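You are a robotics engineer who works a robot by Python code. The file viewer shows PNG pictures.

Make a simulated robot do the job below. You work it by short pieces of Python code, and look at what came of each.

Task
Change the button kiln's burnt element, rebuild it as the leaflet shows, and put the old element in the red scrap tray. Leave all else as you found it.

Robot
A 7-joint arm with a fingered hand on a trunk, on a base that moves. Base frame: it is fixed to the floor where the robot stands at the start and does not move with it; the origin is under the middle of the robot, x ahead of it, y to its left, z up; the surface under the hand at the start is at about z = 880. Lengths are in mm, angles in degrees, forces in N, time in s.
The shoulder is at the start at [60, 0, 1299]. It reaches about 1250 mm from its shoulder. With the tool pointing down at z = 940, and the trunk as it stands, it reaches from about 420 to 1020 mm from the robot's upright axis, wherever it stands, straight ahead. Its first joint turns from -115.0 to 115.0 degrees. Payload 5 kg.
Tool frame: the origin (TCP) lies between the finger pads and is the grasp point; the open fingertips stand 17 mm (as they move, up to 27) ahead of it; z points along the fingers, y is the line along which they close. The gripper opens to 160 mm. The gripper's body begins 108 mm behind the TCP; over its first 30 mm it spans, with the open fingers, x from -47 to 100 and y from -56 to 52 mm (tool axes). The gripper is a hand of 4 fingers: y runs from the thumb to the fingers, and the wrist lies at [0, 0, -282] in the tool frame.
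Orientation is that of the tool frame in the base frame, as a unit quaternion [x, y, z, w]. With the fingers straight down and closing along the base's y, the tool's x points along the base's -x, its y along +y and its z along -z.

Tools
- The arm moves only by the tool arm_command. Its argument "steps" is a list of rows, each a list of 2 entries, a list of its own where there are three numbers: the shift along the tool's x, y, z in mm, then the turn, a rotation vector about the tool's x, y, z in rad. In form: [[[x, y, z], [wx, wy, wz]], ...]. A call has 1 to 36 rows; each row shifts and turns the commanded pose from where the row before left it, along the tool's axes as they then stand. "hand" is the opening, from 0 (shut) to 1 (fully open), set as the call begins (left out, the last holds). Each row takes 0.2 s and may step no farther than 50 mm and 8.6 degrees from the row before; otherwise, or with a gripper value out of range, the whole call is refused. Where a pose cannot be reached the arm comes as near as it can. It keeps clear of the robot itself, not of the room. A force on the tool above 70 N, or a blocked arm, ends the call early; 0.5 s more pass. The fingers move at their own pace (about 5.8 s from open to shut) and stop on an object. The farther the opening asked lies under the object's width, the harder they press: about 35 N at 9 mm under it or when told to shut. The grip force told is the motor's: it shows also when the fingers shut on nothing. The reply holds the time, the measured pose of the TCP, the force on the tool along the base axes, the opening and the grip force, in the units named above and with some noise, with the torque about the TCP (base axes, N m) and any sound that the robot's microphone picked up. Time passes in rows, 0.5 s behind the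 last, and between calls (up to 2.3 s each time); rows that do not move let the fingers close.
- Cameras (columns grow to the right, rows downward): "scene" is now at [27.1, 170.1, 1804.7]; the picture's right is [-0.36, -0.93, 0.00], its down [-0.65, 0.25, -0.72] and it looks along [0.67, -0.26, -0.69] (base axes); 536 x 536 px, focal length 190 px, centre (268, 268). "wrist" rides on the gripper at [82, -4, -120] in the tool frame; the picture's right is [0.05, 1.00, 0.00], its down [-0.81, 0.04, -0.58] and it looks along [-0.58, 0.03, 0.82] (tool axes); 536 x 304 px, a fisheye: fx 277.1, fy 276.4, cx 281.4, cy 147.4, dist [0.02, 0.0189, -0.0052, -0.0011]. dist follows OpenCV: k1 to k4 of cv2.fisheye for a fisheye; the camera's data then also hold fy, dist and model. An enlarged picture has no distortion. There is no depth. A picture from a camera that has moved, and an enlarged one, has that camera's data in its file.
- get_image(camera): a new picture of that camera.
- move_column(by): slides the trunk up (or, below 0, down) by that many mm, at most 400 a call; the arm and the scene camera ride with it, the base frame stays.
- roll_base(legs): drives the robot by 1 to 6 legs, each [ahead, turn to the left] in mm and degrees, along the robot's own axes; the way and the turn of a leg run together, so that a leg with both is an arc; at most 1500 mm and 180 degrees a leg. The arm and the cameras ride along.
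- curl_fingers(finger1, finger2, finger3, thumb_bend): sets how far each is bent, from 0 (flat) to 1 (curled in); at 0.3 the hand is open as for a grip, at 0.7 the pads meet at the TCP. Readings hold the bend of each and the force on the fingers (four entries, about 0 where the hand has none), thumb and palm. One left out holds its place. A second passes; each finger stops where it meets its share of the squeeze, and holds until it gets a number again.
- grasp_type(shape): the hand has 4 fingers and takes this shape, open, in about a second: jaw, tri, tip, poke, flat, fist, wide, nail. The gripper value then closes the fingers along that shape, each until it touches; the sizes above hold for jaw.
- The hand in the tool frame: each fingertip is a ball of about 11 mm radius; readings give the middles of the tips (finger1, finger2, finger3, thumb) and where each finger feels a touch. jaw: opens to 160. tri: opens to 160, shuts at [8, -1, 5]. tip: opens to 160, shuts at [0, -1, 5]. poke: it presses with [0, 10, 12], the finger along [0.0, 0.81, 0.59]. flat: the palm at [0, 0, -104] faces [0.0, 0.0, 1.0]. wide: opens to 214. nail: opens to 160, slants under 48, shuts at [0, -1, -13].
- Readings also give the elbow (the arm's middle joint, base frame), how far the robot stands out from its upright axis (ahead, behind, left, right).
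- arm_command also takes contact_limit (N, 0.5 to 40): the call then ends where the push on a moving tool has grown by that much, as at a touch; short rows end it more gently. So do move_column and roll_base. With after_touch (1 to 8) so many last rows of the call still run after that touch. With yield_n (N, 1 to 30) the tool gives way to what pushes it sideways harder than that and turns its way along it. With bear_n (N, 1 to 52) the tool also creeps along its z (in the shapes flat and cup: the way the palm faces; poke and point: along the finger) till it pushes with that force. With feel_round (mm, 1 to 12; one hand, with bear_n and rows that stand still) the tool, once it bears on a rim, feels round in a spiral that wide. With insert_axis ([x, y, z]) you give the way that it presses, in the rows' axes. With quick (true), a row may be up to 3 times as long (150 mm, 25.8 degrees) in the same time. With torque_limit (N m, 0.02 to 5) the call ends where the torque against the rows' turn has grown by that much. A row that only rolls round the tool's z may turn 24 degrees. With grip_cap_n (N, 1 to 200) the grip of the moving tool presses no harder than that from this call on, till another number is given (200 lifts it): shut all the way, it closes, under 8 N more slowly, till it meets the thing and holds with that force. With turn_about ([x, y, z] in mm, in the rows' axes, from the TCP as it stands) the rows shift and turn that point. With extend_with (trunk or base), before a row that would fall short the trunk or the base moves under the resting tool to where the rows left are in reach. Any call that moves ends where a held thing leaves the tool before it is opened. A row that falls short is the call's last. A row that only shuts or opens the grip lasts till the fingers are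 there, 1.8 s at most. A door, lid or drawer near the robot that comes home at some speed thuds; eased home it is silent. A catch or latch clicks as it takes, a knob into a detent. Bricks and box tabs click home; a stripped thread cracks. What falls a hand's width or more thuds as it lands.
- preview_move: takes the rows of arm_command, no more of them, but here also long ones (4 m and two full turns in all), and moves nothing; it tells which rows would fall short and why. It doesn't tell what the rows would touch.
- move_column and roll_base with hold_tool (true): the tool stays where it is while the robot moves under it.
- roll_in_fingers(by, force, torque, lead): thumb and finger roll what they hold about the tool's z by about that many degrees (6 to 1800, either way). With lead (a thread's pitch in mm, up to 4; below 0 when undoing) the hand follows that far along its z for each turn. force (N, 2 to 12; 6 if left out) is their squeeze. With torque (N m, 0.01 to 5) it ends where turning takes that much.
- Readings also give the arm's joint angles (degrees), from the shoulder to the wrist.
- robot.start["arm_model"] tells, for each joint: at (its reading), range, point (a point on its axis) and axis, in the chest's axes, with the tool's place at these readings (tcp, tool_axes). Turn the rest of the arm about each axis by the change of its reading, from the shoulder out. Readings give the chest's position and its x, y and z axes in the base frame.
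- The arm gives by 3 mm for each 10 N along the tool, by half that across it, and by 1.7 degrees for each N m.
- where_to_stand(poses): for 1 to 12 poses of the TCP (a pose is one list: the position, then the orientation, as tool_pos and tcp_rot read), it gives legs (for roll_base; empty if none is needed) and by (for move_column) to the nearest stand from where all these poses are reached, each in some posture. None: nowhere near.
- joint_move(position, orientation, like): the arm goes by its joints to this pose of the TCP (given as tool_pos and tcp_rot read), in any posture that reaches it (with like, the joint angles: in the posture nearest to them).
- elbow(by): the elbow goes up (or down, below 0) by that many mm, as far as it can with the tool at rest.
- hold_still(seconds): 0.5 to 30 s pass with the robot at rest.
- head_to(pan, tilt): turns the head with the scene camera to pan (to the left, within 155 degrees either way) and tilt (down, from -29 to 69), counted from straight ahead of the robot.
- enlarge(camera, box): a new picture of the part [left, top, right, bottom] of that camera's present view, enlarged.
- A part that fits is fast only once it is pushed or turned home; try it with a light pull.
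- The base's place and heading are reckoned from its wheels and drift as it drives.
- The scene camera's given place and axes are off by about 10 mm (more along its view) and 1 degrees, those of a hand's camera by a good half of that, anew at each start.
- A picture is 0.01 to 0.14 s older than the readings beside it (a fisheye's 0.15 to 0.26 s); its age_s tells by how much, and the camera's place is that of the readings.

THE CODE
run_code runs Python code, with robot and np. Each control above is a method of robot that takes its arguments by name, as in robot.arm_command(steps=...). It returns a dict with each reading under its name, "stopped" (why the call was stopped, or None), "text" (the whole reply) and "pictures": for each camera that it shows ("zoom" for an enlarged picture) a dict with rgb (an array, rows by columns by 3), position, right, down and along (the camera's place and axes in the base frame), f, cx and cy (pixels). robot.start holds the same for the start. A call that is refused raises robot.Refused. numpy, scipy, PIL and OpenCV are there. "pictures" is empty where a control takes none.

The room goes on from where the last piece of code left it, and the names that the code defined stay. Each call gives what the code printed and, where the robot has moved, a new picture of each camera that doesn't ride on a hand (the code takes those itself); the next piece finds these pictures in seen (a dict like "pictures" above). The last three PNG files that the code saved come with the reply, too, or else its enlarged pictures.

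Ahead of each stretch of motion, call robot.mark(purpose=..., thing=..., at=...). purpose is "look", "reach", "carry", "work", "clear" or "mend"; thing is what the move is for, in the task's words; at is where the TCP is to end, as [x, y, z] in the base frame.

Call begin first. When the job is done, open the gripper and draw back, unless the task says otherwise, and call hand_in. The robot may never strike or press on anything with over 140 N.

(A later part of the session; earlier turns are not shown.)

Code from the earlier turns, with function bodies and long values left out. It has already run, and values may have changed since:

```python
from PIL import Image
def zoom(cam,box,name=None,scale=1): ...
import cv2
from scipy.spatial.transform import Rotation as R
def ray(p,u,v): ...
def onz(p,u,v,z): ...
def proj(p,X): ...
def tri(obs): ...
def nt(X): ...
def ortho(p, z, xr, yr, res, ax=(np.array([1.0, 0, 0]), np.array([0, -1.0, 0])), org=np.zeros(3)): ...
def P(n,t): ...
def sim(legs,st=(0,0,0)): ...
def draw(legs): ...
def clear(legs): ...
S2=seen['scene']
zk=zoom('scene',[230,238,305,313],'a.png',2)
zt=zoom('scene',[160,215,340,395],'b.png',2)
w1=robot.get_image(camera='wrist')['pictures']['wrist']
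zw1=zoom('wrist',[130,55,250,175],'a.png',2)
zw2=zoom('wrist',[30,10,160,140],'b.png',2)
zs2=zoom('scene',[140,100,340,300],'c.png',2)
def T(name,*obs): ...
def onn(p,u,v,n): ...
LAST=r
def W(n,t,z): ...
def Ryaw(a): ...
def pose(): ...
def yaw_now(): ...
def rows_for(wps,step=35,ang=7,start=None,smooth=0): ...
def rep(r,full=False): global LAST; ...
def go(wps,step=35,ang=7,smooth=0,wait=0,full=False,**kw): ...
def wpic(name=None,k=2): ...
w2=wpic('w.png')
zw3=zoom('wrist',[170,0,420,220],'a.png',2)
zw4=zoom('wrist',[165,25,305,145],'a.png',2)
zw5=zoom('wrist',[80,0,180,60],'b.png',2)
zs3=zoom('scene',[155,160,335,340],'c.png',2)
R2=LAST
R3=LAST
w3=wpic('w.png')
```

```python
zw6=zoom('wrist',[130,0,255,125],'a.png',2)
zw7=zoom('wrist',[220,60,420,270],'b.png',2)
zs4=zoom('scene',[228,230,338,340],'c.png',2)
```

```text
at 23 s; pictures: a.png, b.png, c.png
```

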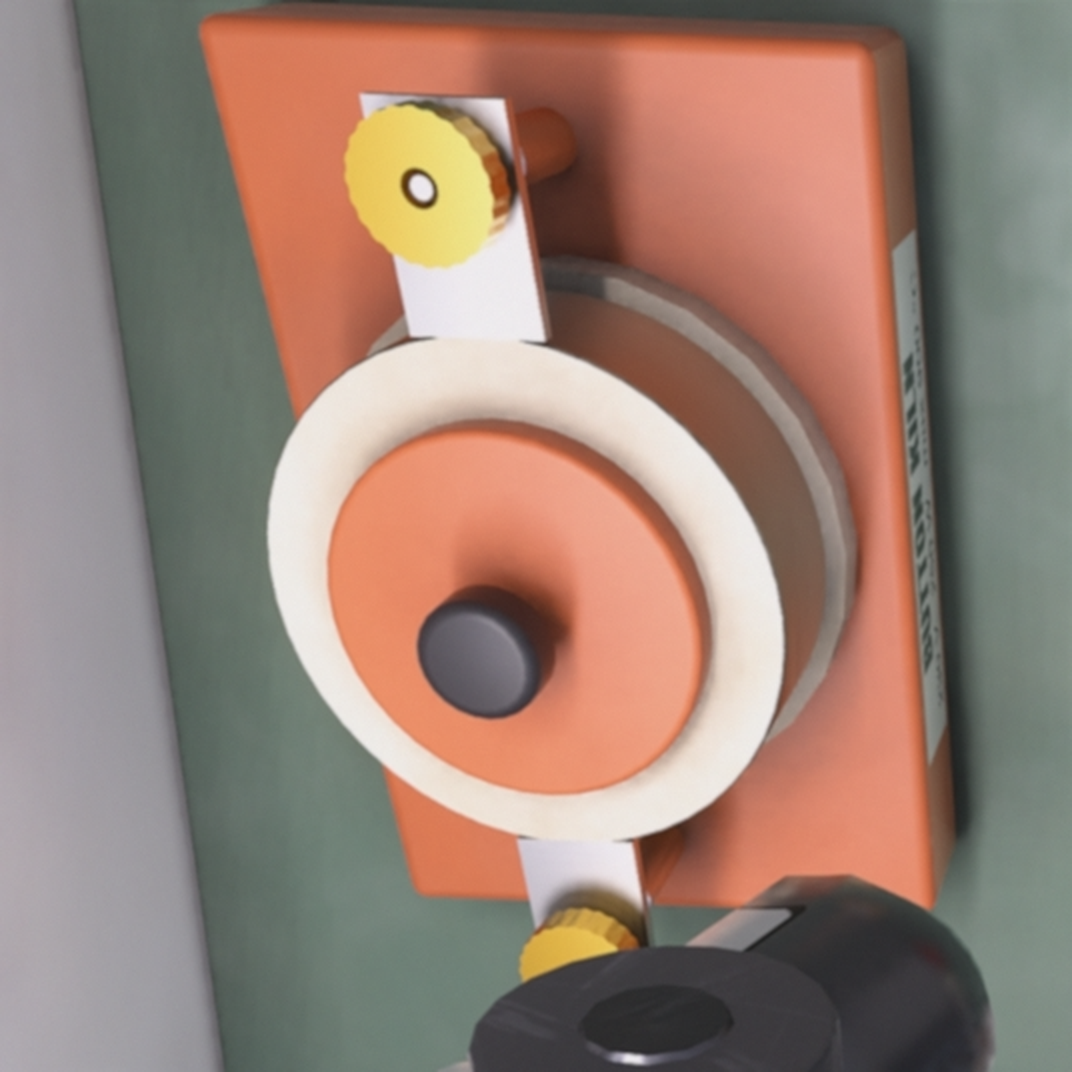

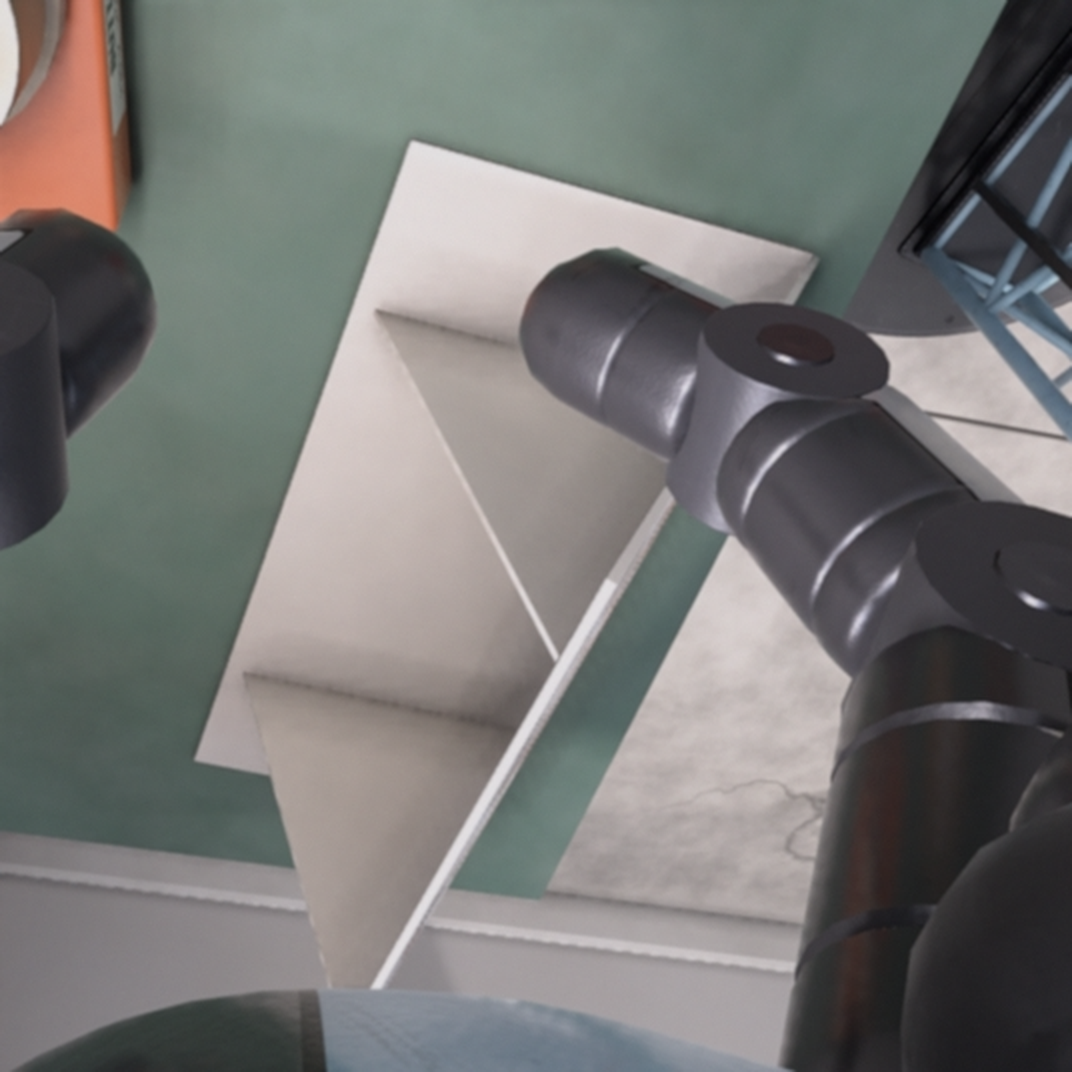

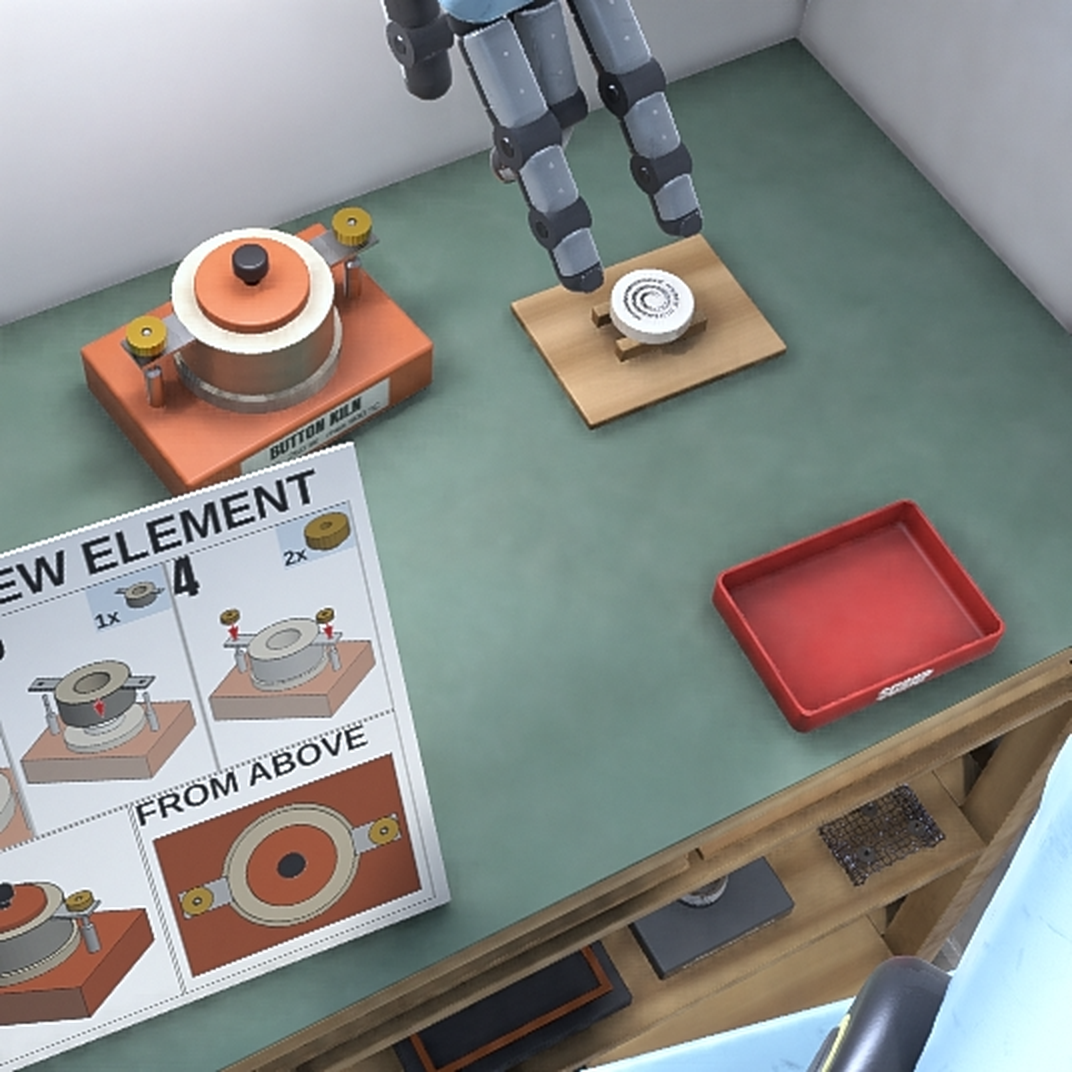

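```python
from scipy.optimize import least_squares
def axes(p): return np.stack([p['right'],p['down'],p['along']],1)
ST={'w1':w1,'w2':w2,'w3':w3,'s2':S2}
for p,k in [(zw1,'w1'),(zw2,'w1'),(w1,'w1'),(zw3,'w2'),(zw4,'w2'),(zw5,'w2'),(w2,'w2'),(zw6,'w3'),(zw7,'w3'),(w3,'w3'),(zk,'s2'),(zt,'s2'),(zs2,'s2'),(zs3,'s2'),(zs4,'s2')]: p['st']=k
OBS={
'nutL':[(zw1,700,640),(zw4,831,831),(zk,185,371)],
'nutR':[(zw4,167,656),(zw6,420,187),(zk,487,210)],
'earL_f':[(zw1,737,552),(zw4,898,773)],
'earR_f':[(zw4,136,568),(zw6,504,99)],
'earL_if':[(zw1,588,598),(zw4,739,732)],
'labTL':[(zw1,578,269),(zw4,842,428),(zw6,929,764),(zk,325,564)],
'labTR':[(zw1,178,405),(zw4,377,291),(zw6,893,251),(zk,542,438)],
'labBL':[(zw1,611,225),(zw4,846,391),(zw6,948,729)],
'labBR':[(zw1,224,358),(zw4,407,258),(zw6,916,229),(zk,542,478)],
'kFL':[(zw1,711,236),(zw4,980,487),(zw6,931,908),(zk,247,594)],
'kFR':[(zw4,212,258),(zw6,868,48),(zk,605,391)],
'kBL':[(zw1,941,684),(zw4,841,909),(zw6,418,895),(zk,92,399)],
'kBR':[(zw1,345,856),(zw6,201,22),(zk,442,213)],
'bFL':[(zw2,695,613),(zw5,933,221),(zk,839,508),(zs4,591,425)],
'bFR':[(zw2,381,656),(zs4,787,348)],
'bBR':[(zw2,548,877),(zw5,161,381),(zs4,701,235)],
'bBL':[(zw5,837,707),(zs4,511,304),(zk,721,329)],
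'leafTR':[(zw2,602,364),(zw3,690,86),(zw7,606,580),(zk,489,532)],
'footR':[(w1,349,37),(zw3,537,126),(zw7,411,141)],
'footL':[(w1,777,9),(w2,893,220),(zw7,195,759)],
'gus':[(zw3,696,210),(zw7,376,311)],
'tabFL':[(zw7,541,898),(w2,1056,99),(zt,150,936)],
}
CAL={'w':np.zeros(6),'s':np.zeros(6)};STC={}
def fix(p,cal=None,stc=None):
    cal=CAL if cal is None else cal;stc=STC if stc is None else stc
    k=p['st'];A=axes(ST[k]);c=cal[k[0]]+stc.get(k,np.zeros(6))
    Rm=R.from_rotvec(A@np.radians(c[3:])).as_matrix()
    q=dict(p);q['position']=np.array(p['position'])+A@c[:3]
    for a in ('right','down','along'): q[a]=Rm@p[a]
    return q
EXTRA=[]
def bundle(verbose=True):
    global CAL,STC,PT
    names=list(OBS);sts=sorted({p['st'] for n in names for p,_,_ in OBS[n]})
    X0=[tri([(fix(p),u/2,v/2) for p,u,v in OBS[n]])[0] for n in names]
    def unpack(x):
        cal={'w':x[:6],'s':x[6:12]};stc={k:x[12+6*i:18+6*i] for i,k in enumerate(sts)}
        return cal,stc,dict(zip(names,x[12+6*len(sts):].reshape(-1,3)))
    def f(x,show=False):
        cal,stc,pt=unpack(x);e=[cal['w']/([4]*3+[.5]*3),cal['s']/([10]*3+[1]*3)]
        for k in sts: e.append(stc[k]/([.4]*3+[.06]*3))
        cache={}
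        for n in names:
            ee=[]
            for p,u,v in OBS[n]:
                if id(p) not in cache: cache[id(p)]=fix(p,cal,stc)
                d=proj(cache[id(p)],pt[n])-[u/2,v/2];ee.append(d*2);e.append(d/(1.6 if n[0]=='k' else 0.7))
            if show: print(n,pt[n],nt(pt[n])[:2],np.round([np.linalg.norm(a) for a in ee],1))
        for a,b in [('nutL','nutR'),('earL_f','earR_f'),('labTL','labTR'),('labBL','labBR'),('bFL','bBR'),('bFL','bFR'),('bFL','bBL'),('footR','footL'),('kFL','kBR'),('kFR','kBL'),('kFL','kFR')]:
            e.append([(pt[a][2]-pt[b][2])/0.5])
        for g in EXTRA: e.append(g(cal,stc,pt))
        return np.concatenate(e)
    x0=np.concatenate([CAL['w'],CAL['s']]+[STC.get(k,np.zeros(6)) for k in sts]+X0)
    sol=least_squares(f,x0,loss='soft_l1',f_scale=2)
    CAL,STC,PT=unpack(sol.x)
    if verbose: f(sol.x,True)
    sd=np.sqrt(np.diag(np.linalg.inv(sol.jac.T@sol.jac)))
    print('cal',np.round(CAL['w'],2).tolist(),np.round(CAL['s'],2).tolist(),'sd',np.round(sd[:6],2).tolist(),'nutL sd',sd[12+6*len(sts):][:3],'cost',sol.cost)
    if verbose: print({k:np.round(v,2).tolist() for k,v in STC.items()})
bundle()
print(zw6['position'],w3['position'],zw7['position'],zs4['position'],S2['position'])
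```

```text
nutL [913.8  58.8 988.6] [807.8 431.6] [0.3 0.5 1.6]
nutR [1019.6  -60.2  988.7] [834.9 588.5] [1.3 0.3 1.9]
earL_f [895.6  59.9 975.1] [792.8 421.1] [0.9 0.9]
earR_f [1018.4  -78.2  975. ] [824.4 603.2] [0.6 0.5]
earL_if [922.8  30.1 974.6] [800.2 460.7] [0.3 0.3]
labTL [875.7  -2.  906.7] [743.3 463.1] [0.7 1.8 0.9 0.2]
labTR [954.6 -91.  906.8] [763.5 580.4] [0.7 1.3 1.  0.8]
labBL [874.7  -1.9 878.2] [742.4 462.6] [0.5 1.9 2.6]
labBR [954.  -91.4 877.8] [762.7 580.4] [0.1 2.1 1.8 1. ]
kFL [851.7  27.7 912.7] [738.5 425.3] [1.1 1.5 2.  2.8]
kFR [ 981.1 -118.6  912.8] [771.4 617.8] [3.1 2.7 1.6]
kBL [952.9 118.1 912.8] [872.2 401.8] [0.8 1.1 1.5 2.8]
kBR [1082.9  -28.5  912.7] [905.5 594.9] [2.  0.2 3.6]
bFL [ 951.2 -230.4  875.8] [687.1 697.1] [0.9 0.  0.7 0.5]
bFR [1031.5 -366.4  875.9] [683.7 855.1] [0.5 0.9]
bBR [1134.3 -306.4  875.7] [802.7 858.2] [0.6 0.3 1.6]
bBL [1052.8 -169.8  875.9] [805.4 699.2] [0.5 0.6 1.1]
leafTR [ 743.2  -90.3 1132.6] [584.2 468.5] [1.1 1.4 1.7 0.9]
footR [778.2 -72.4 871.7] [623.3 471.7] [1.1 0.8 1.3]
footL [588.5 297.3 871.6] [656.9  57.4] [1.1 2.  0.5]
gus [732.1  -4.6 874.9] [619.9 389.8] [0.5 0.5]
tabFL [323.3 248.2 867.9] [405.6 -40.6] [0.7 0.8 0.7]
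cal [-2.56, 0.81, -1.13, -0.48, -0.25, -0.61] [6.33, 2.14, 11.07, -0.81, 0.08, -0.78] sd [1.19, 2.53, 3.22, 0.11, 0.15, 0.21] nutL sd [0.6 0.6 4.6] cost 23.600725808379828
{'s2': [0.01, 0.0, 0.02, -0.0, 0.0, -0.0], 'w1': [0.18, -0.09, 0.28, 0.01, -0.0, -0.01], 'w2': [-0.2, -0.16, -0.11, 0.0, -0.01, 0.06], 'w3': [-0.0, 0.27, -0.17, -0.02, 0.0, -0.06]}
[ 939.3 -199.5 1364.6] [ 939.3 -199.5 1364.6] [ 939.3 -199.5 1364.6] [ 202.4 -145.9 1912.2] [ 202.2 -146.3 1911.7]
at 23 s; pictures: none, as the robot has not moved
```

```python
def tool2w(r,X): return np.array(r['tool_pos'])+R.from_quat(r['tcp_rot']).apply(X)
def canvas(p,k=2): return np.array(Image.fromarray(p['rgb']).resize((p['rgb'].shape[1]*k,p['rgb'].shape[0]*k),Image.LANCZOS))
def poly(im,p,Xs,col=(0,255,0),k=2,closed=True):
    q=fix(p);pts=np.array([proj(q,X)*k-0.5 for X in Xs]);cv2.polylines(im,[np.round(pts*16).astype(np.int32)],closed,col,1,cv2.LINE_AA,4)
def circ(c,r,n=60): return [np.array(c)+r*np.array([np.cos(a),np.sin(a),0]) for a in np.linspace(0,2*np.pi,n)]
def ball(p,c,r):
    d=c-fix(p)['position'];d/=np.linalg.norm(d);a=np.cross(d,[1,0,0]);a/=np.linalg.norm(a);b=np.cross(d,a)
    return [c+r*(np.cos(t)*a+np.sin(t)*b) for t in np.linspace(0,2*np.pi,50)]
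zw8=zoom('wrist',[170,70,400,190]);zw8['st']='w3'
im=canvas(zw8)
for ft in R3['fingertips']: poly(im,zw8,ball(zw8,tool2w(R3,ft),11))
Image.fromarray(im).save('a.png')
im=canvas(zs4)
for ft in R3['fingertips']: poly(im,zs4,ball(zs4,tool2w(R3,ft),11))
Image.fromarray(im).crop((350,0,750,350)).resize((1000,875)).save('b.png')
q=fix(zs3);ZT=870
a=onz(q,70/2,749/2,ZT);b=onz(q,920/2,440/2,ZT);print('wall',nt(a),nt(b),nt(onz(fix(zw1),1070/2,817/2,ZT)),nt(onz(fix(zw6),75/2,0,ZT)),nt(onz(fix(zw6),225/2,1070/2,ZT)))
sb=onn(q,89/2,180/2,nt(a)[0]);print('sill back',nt(sb));sf=onz(q,131/2,296/2,sb[2]);print(nt(sf),nt(onz(q,906/2,95/2,sb[2])),nt(onn(q,144/2,332/2,nt(sf)[0])))
```

```text
wall [948.1 -43.  870. ] [ 953.2 1043.2  870. ] [952.2 387.2 870. ] [952.4 587.2 870. ] [951.5 303.  870. ]
sill back [ 948.1  203.6 1457.3]
[ 797.8  205.1 1457.3] [ 800.1  797.1 1457.3] [ 797.8  203.6 1429.9]
at 23 s; pictures: a.png, b.png
```

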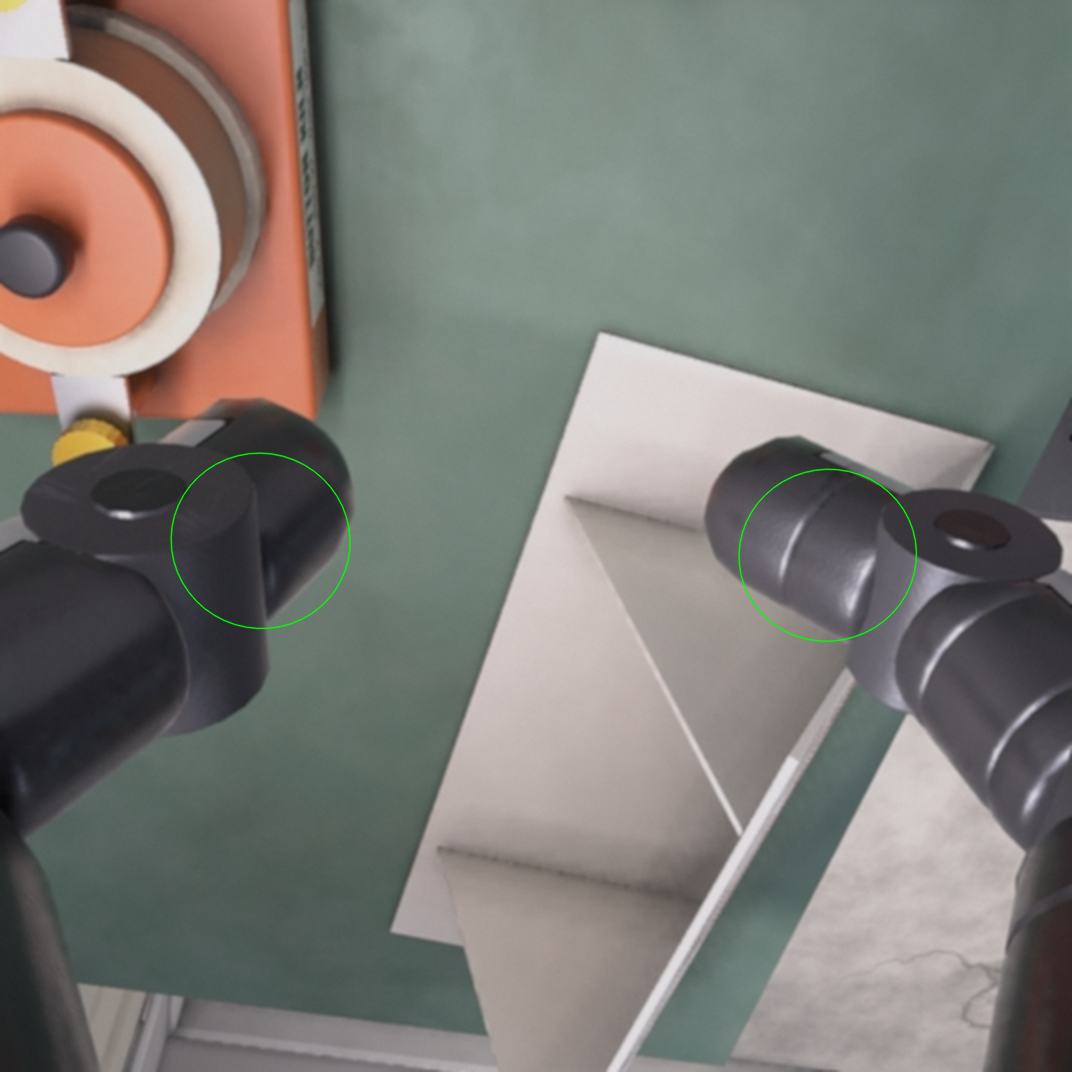

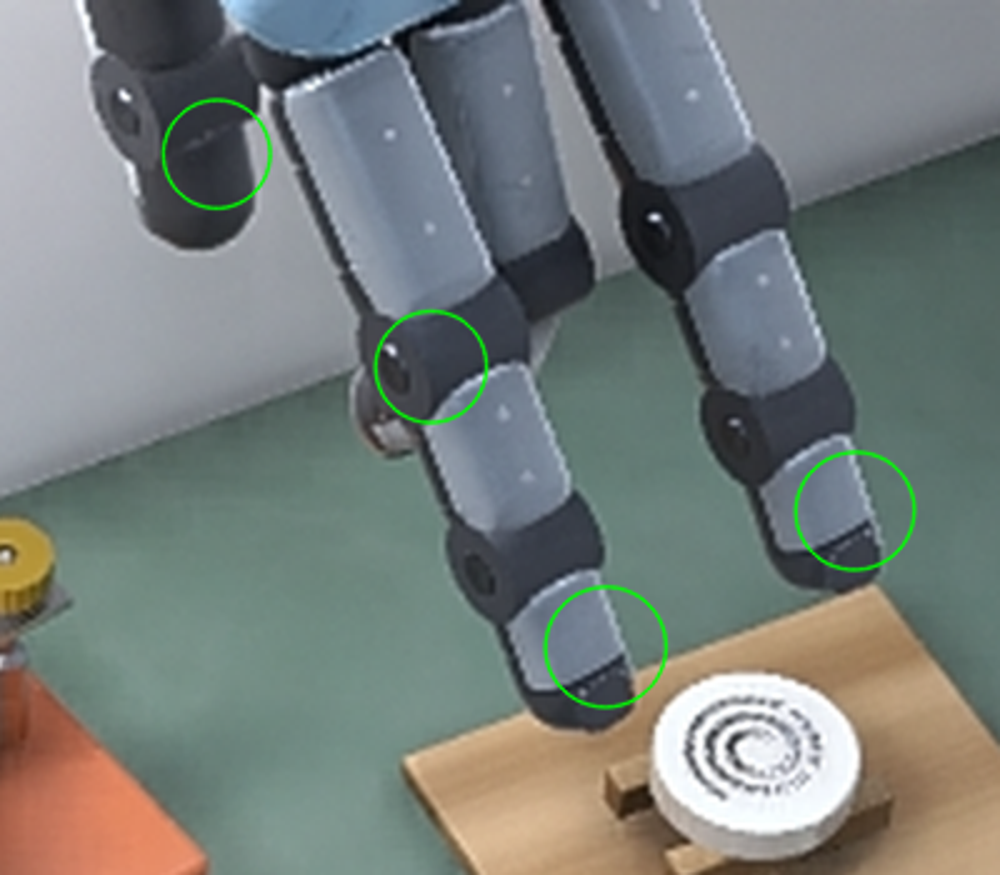

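```python
def tipcon(cal,stc,pt):
    e=[]
    q=fix(zw8,cal,{})
    for X,uv in [([0,34.6,6.3],(792,524)),([0,-37.1,4.2],(256,497))]:
        e+=list((proj(q,tool2w(R3,X))*2-uv)/5.)
    q=fix(zs4,cal,stc)
    for X,uv in [([30,124.4,-14.7],(350+826/2.5,534/2.5)),([-30,124.4,-14.7],(350+577/2.5,672/2.5)),([0,-37.1,4.2],(350+196/2.5,190/2.5))]:
        e+=list((proj(q,tool2w(R3,X))*2-uv)/3.)
    return np.array(e)
EXTRA=[tipcon]
bundle()
print(tipcon(CAL,STC,PT))
```

```text
nutL [913.8  58.8 996.2] [807.8 431.6] [0.3 0.5 1.7]
nutR [1020.3  -61.9  996.2] [834.7 590.3] [0.8 0.1 1.4]
earL_f [895.5  60.  982.4] [792.8 420.9] [1.  0.9]
earR_f [1019.   -80.   982.3] [824. 605.] [0.8 0.7]
earL_if [922.7  29.8 982. ] [800. 461.] [0.3 0.3]
labTL [875.1  -2.4 913.4] [742.6 463.2] [0.6 1.8 0.9 0.2]
labTR [954.5 -92.7 913.5] [762.5 581.8] [0.7 1.3 0.9 0.9]
labBL [874.1  -2.4 884.6] [741.7 462.7] [0.5 1.9 2.8]
labBR [953.9 -93.1 884.2] [761.8 581.8] [0.  2.  1.8 1. ]
kFL [851.   27.7 919.5] [737.9 425. ] [1.2 1.4 1.9 2.9]
kFR [ 981.1 -120.7  919.6] [770.3 619.7] [3.1 2.6 1.5]
kBL [953.7 118.5 919.6] [873.1 401.9] [0.7 1.1 1.8 2.1]
kBR [1084.4  -30.1  919.4] [905.9 597.1] [1.9 0.1 3.4]
bFL [ 950.6 -233.6  881.9] [684.9 699.6] [0.8 0.1 0.6 0.4]
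bFR [1031.2 -371.5  882. ] [680.8 859.2] [0.4 0.7]
bBR [1135.5 -311.4  881.8] [801.1 863.1] [0.6 0.4 1.8]
bBL [1053.7 -172.8  881.9] [804.5 702.2] [0.5 0.5 1.1]
leafTR [ 740.9  -91.  1141.5] [581.8 467.8] [0.8 2.6 1.5 2.8]
footR [776.5 -73.2 878.3] [621.4 471.4] [1.  0.8 1.2]
footL [586.6 300.9 878.2] [657.2  53.4] [1.  2.3 0.5]
gus [730.2  -4.6 881.6] [618.3 388.7] [0.5 0.5]
tabFL [317.5 253.3 873.5] [403.3 -48. ] [0.8 1.5 0.7]
cal [0.08, 5.93, -11.49, -0.49, -0.42, -0.43] [7.33, -1.4, -8.51, -0.78, 0.12, -0.53] sd [0.66, 0.59, 1.46, 0.11, 0.11, 0.15] nutL sd [0.7 0.6 1.7] cost 36.6312590181182
{'s2': [0.01, -0.0, -0.01, -0.0, 0.0, -0.0], 'w1': [0.21, -0.13, 0.19, 0.01, 0.01, -0.0], 'w2': [-0.98, -0.36, -0.29, 0.02, -0.06, 0.05], 'w3': [-0.03, 0.4, -0.03, -0.03, 0.01, -0.05]}
[ 0.5 -0.4  1.8  1.2  0.5  0.2  1.1 -0.2  1.7 -0.5]
at 23 s; pictures: none, as the robot has not moved
```

```python
robot.mark(purpose='reach',thing='kiln lid',at=W(675,585,1075).tolist())
rep(robot.move_column(by=-170),True)
def station(k,name='w.png'):
    p=wpic(name);p['st']=k;ST[k]=p;RS[k]=LAST;return p
RS={'w3':R3,'w2':R2}
def zw(box,name,k=2):
    p=zoom('wrist',box,name,k);p['st']=[s_ for s_ in ST if s_[0]=='w'][-1];return p
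w4=station('w4')
```

```text
t 25.2 stop None | pos [ 883.4 -142.3 1075. ] nt [675.9 586.5] yaw -50.1 F [1.2, -0.6, -0.5] M [-0.02, 0.0, 0.0] w 48.2 g 0.0 ff [0.0, 0.0, 0.0, 0.0, 0.1, 0.0]
t: 25.2
tool_pos: [883.4, -142.3, 1075.0]
tcp_rot: [0.906, -0.423, -0.001, 0.001]
contact_force: [1.2, -0.6, -0.5]
wrist_torque: [-0.02, 0.0, 0.0]
grip_width: 48.2
grasp_force: 0.0
shape: tip
bend: [0.02, 0.58, 0.01, 0.58]
finger forces: [0.0, 0.0, 0.0, 0.0, 0.1, 0.0]
fingertips: [[29.3, 125.4, -15.2], [-0.1, 34.2, 6.3], [-30.1, 124.3, -14.6], [-1.2, -37.5, 4.2]]
joint angles: [47.8, 41.8, 58.6, 111.2, -44.9, 53.6, -166.7]
elbow: [625.5, -436.4, 1605.8]
trunk travel left (down, up): [-604.0, 386.0]
robot x, y, heading: [240.8, -325.0, 19.8]
stands out: [750.0, 310.0, 350.0, 350.0]
chest position: [243.5, -325.8, 1249.1]
chest axes: [[0.9407, 0.3393, -0.0002], [-0.3393, 0.9407, 0.0], [0.0002, 0.0001, 1.0]]
head pan, tilt: [-15.1, 52.0]
at 25 s; pictures: scene, w.png
```

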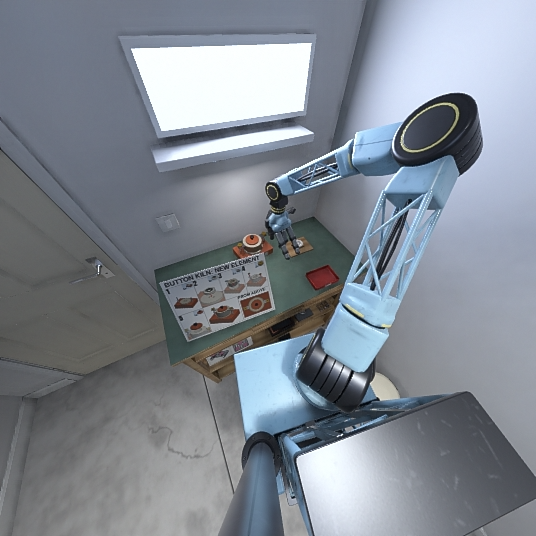

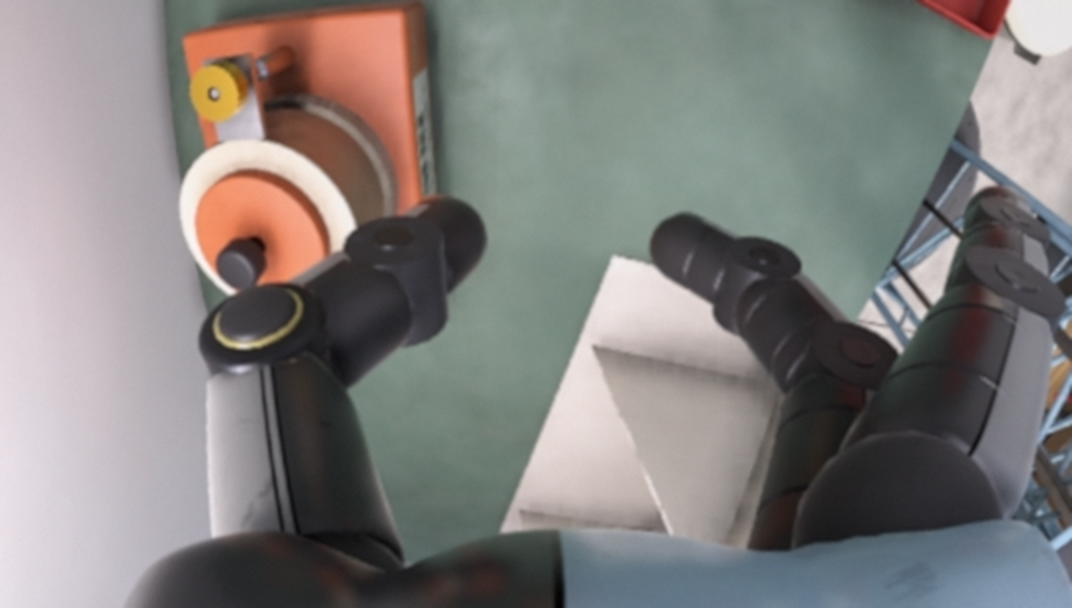

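```python
zw9=zw([80,0,230,150],'a.png')
zw10=zw([85,15,160,80],'b.png')
zw11=zw([250,110,400,270],'c.png')
```

```text
at 25 s; pictures: a.png, b.png, c.png
```

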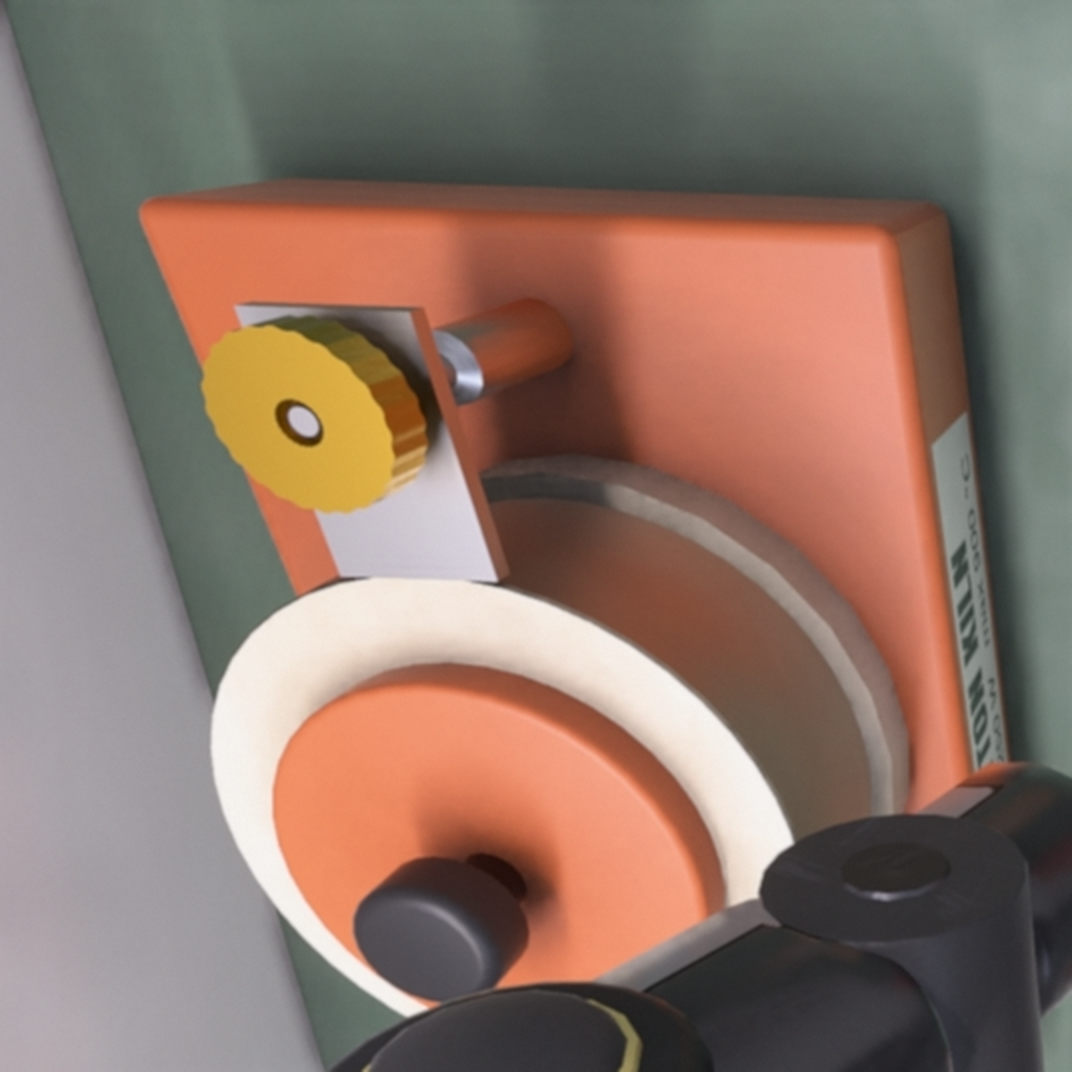

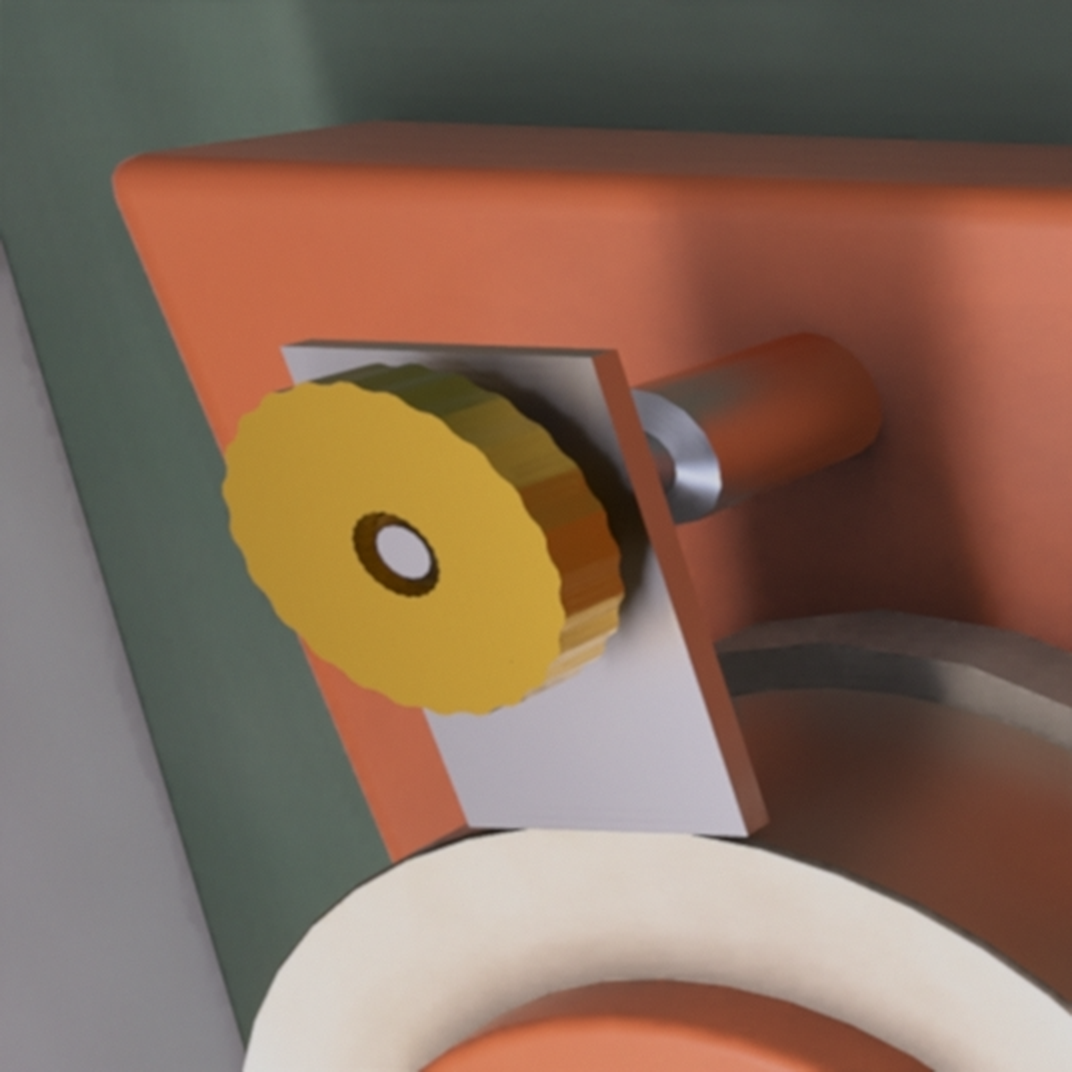

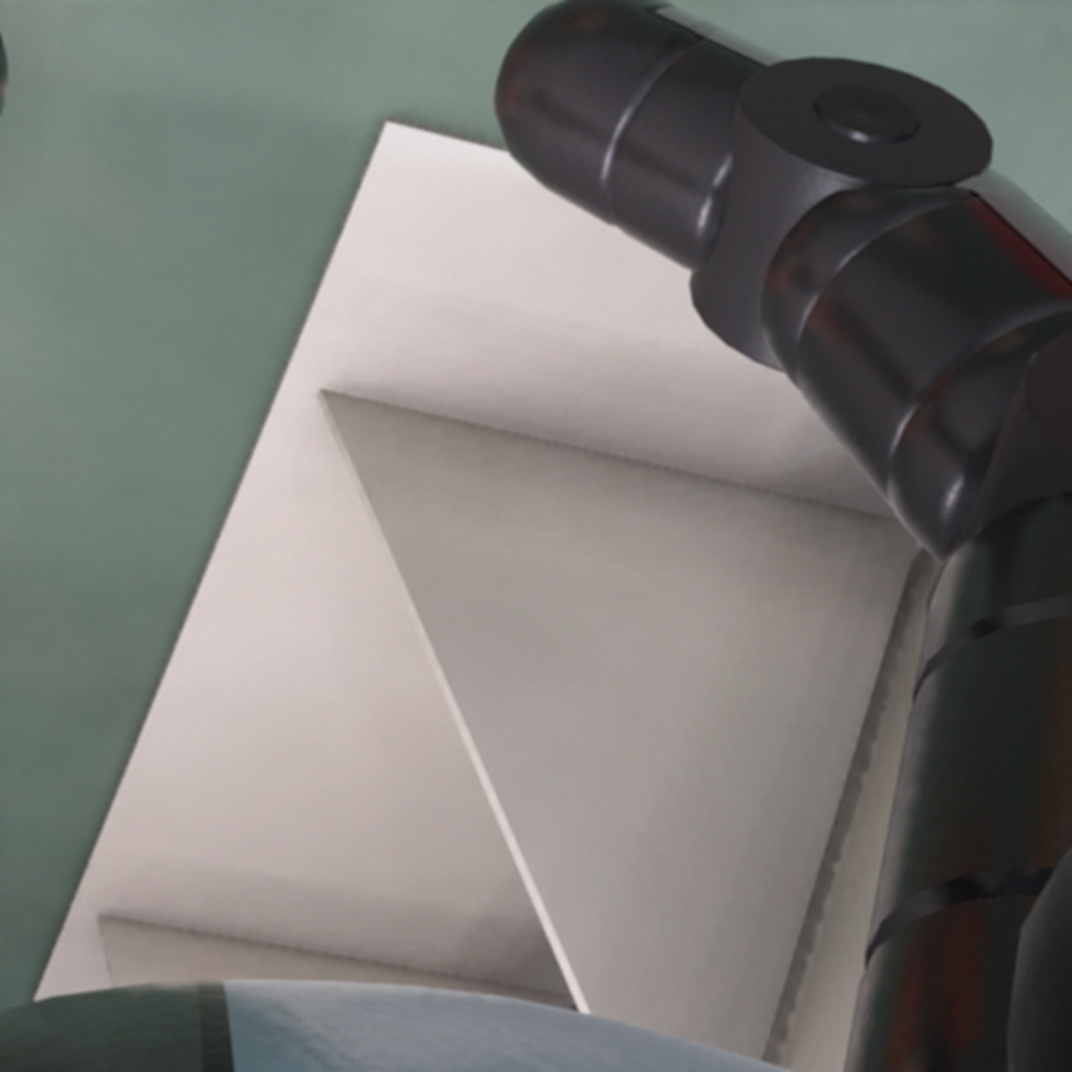

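```python
OBS['nutR'].append((zw9,303.5,421));OBS['earR_f'].append((zw9,411,310));OBS['labTR'].append((zw9,932,446));OBS['labBR'].append((zw9,967,411))
OBS['kFR'].append((zw9,887,237));OBS['kBR'].append((zw9,141,208));OBS['footR'].append((zw11,386,121));OBS['gus'].append((zw11,320,391))
OBS['earR_b']=[(zw9,234,307),(zw6,360,94)];OBS['earR_if']=[(zw9,498,582),(zw6,545,342),(zw4,310,615)];OBS['earR_ib']=[(zw9,340,576),(zw6,410,335)]
bundle()
C=(PT['nutL']+PT['nutR'])/2;print(C,np.linalg.norm(PT['nutL']-PT['nutR']))
def Cz(z,c=None): c=C if c is None else c;return np.array([c[0],c[1],z])
def fitcirc(obs,c0,r0,fixc=False,fixz=False,fixr=False):
    def un(x): return (np.array([*(c0[:2] if fixc else x[:2]),c0[2] if fixz else x[2]]),r0 if fixr else x[3])
    def f(x):
        c,r_=un(x)
        return [np.linalg.norm(onz(fix(p),u/2,v/2,c[2])-c)-r_ for p,pts in obs for u,v in pts]
    s_=least_squares(f,[*c0,r0]);c,r_=un(s_.x);return c,round(r_,2),round(float(np.abs(s_.fun).max()),2)
print('nut top',fitcirc([(zw10,[(222,488),(330,381),(521,489),(561,590),(455,714),(300,634),(438,415)])],PT['nutR'],13,fixc=True))
print('nut bot',fitcirc([(zw10,[(421,367),(470,379),(551,436),(583,479),(622,570),(621,625)])],PT['nutR'],13,fixc=True))
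print('chamber top',fitcirc([(zw9,[(211,740),(380,578),(600,628),(790,835),(300,935)]),(zw6,[(267,530),(450,338),(784,640),(580,840)]),(zw4,[(500,512),(735,725),(540,904)])],Cz(985),52))
print('lid top',fitcirc([(zw9,[(273,800),(420,672),(705,895),(330,935)]),(zw6,[(328,565),(560,793),(704,640)]),(zw4,[(357,710),(528,871),(670,745)])],Cz(992),37))
print('knob top',fitcirc([(zw9,[(354,930),(400,899),(484,965),(440,1000)]),(zw6,[(418,645),(490,718),(530,670),(462,600)]),(zw4,[(446,780),(498,828),(545,785)])],Cz(1015),11))
print('knob bot',fitcirc([(zw9,[(440,858),(500,880),(529,925)])],Cz(1005),11,fixc=True))
print('hearth top',fitcirc([(zw9,[(550,474),(700,515),(830,640),(893,780)]),(zw4,[(530,424),(700,497),(766,640)])],Cz(935),55,fixc=True))
print('chamber bot',fitcirc([(zw9,[(550,499),(700,546),(820,666),(871,790)]),(zw4,[(530,445),(690,513),(750,660)])],Cz(935),52,fixc=True))
print('post shoulder',fitcirc([(zw10,[(640,391),(695,420),(722,480),(700,516)])],Cz(960,PT['nutR']),6,fixc=True))
```

```text
nutL [914.5  58.7 995.3] [808.3 432. ] [0.2 0.7 1.7]
nutR [1020.9  -61.9  995.3] [835.2 590.6] [1.  0.5 1.3 0.3]
earL_f [896.2  59.9 981.3] [793.3 421.4] [1.1 1. ]
earR_f [1019.9  -80.1  981.2] [824.7 605.5] [1.  1.4 1.3]
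earL_if [923.4  29.7 981.1] [800.5 461.4] [0.2 0.2]
labTL [875.8  -2.6 912.6] [743.1 463.8] [0.5 1.8 1.2 0.1]
labTR [955.1 -92.7 912.8] [763.  582.2] [0.7 1.5 0.6 1.  0.9]
labBL [874.9  -2.6 883.5] [742.3 463.3] [0.5 1.9 2.9]
labBR [954.8 -93.3 883.2] [762.4 582.4] [0.2 2.4 1.  0.9 0.8]
kFL [851.7  27.4 918.9] [738.4 425.5] [1.3 1.1 2.3 2.8]
kFR [ 981.6 -120.7  918.9] [770.8 619.9] [3.3 3.  1.1 2.1]
kBL [954.2 118.2 918.9] [873.4 402.4] [0.2 1.3 1.9 2.1]
kBR [1085.   -29.9  918.8] [906.5 597.3] [1.5 1.6 4.  2. ]
bFL [ 951.4 -233.8  881.2] [685.5 700.1] [0.8 0.2 0.6 0.4]
bFR [1032.1 -371.7  881.3] [681.4 859.9] [0.4 0.8]
bBR [1136.4 -311.5  881.1] [801.8 863.7] [0.6 0.5 1.8]
bBL [1054.4 -173.   881.3] [805.1 702.7] [0.5 0.5 1.1]
leafTR [ 741.6  -91.  1140.7] [582.4 468.2] [0.8 2.9 1.3 3. ]
footR [777.1 -73.5 877.4] [621.9 472. ] [1.  0.7 1.5 0.4]
footL [587.7 300.1 877.3] [657.7  54.6] [1.6 2.3 0.8]
gus [730.8  -4.8 880. ] [618.7 389.3] [0.2 1.1 0.6]
tabFL [318.2 253.3 871.2] [403.9 -47.6] [0.7 1.1 0.8]
earR_b [1038.7  -63.6  983.5] [849.4 601.4] [0.2 0.2]
earR_if [992.8 -49.5 981.8] [817.8 565.3] [0.5 0.2 0.6]
earR_ib [1012.4  -33.   982.9] [843.1 561.6] [0.3 0.3]
cal [0.02, 6.05, -10.18, -0.44, -0.45, -0.47] [7.14, -1.55, -7.42, -0.78, 0.13, -0.57] sd [0.68, 0.57, 1.39, 0.1, 0.11, 0.15] nutL sd [0.6 0.5 1.4] cost 43.4898275888087
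{'s2': [0.01, -0.0, -0.01, -0.0, 0.0, -0.0], 'w1': [0.18, -0.11, 0.2, -0.01, 0.0, -0.01], 'w2': [-1.23, -0.4, -0.37, 0.03, -0.07, 0.05], 'w3': [-0.12, 0.04, -0.48, 0.03, 0.0, -0.03], 'w4': [0.07, 0.43, 0.57, -0.04, 0.01, -0.01]}
[967.7  -1.6 995.3] 160.86606036260432
nut top (array([1020.9,  -61.9,  995.9]), np.float64(13.07), 0.31)
nut bot (array([1020.9,  -61.9,  987.3]), np.float64(13.08), 0.22)
chamber top (array([968. ,  -1.6, 982.1]), np.float64(53.09), 0.87)
lid top (array([968.2,  -1.2, 989.5]), np.float64(38.27), 1.27)
knob top (array([ 968.2,   -0.8, 1014.5]), np.float64(10.96), 1.59)
knob bot (array([ 967.7,   -1.6, 1002.6]), np.float64(11.01), 0.14)
hearth top (array([967.7,  -1.6, 936.9]), np.float64(58.2), 1.33)
chamber bot (array([967.7,  -1.6, 939.6]), np.float64(54.05), 1.12)
post shoulder (array([1020.9,  -61.9,  955.4]), np.float64(5.74), 0.03)
at 25 s; pictures: none, as the robot has not moved
```

```python
KY=np.degrees(np.arctan2(*(PT['nutR']-PT['nutL'])[1::-1]));print(KY)
robot.mark(purpose='reach',thing='kiln lid',at=[968,-1.2,1013])
go([([968,-1.2,1052],KY)],step=30,full=True)
w5=station('w5')
zw12=zw([170,0,400,230],'a.png')
zs5=zoom('scene',[190,120,330,260],'b.png',1.5)
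```

```text
-48.576041218691216
t 27.5 stop None | pos [ 967.5   -0.6 1053.5] nt [822.1 510.4] yaw -48.7 F [-0.3, 0.0, -0.1] M [0.0, -0.01, 0.01] w 48.2 g 0.1 ff [0.0, 0.0, 0.0, 0.1, 0.1, 0.0]
t: 27.5
tool_pos: [967.5, -0.6, 1053.5]
tcp_rot: [0.911, -0.412, 0.002, -0.002]
contact_force: [-0.3, 0.0, -0.1]
wrist_torque: [0.0, -0.01, 0.01]
grip_width: 48.2
grasp_force: 0.1
shape: tip
bend: [0.02, 0.58, 0.01, 0.58]
finger forces: [0.0, 0.0, 0.0, 0.1, 0.1, 0.0]
fingertips: [[29.3, 125.4, -15.2], [-0.1, 34.2, 6.3], [-30.1, 124.3, -14.6], [-1.2, -37.5, 4.2]]
joint angles: [29.0, 52.6, 53.3, 90.8, -47.0, 60.9, -164.1]
elbow: [714.2, -335.1, 1532.6]
joints allow a turn about the tool's z of: [360.0, -10.0]
trunk travel left (down, up): [-604.0, 386.0]
robot x, y, heading: [240.8, -325.0, 19.8]
stands out: [876.0, 310.0, 350.0, 350.0]
chest position: [243.2, -325.8, 1249.0]
chest axes: [[0.9407, 0.3393, 0.0001], [-0.3393, 0.9407, 0.0], [-0.0001, 0.0, 1.0]]
head pan, tilt: [-15.1, 52.0]
at 27 s; pictures: scene, w.png, a.png, b.png
```

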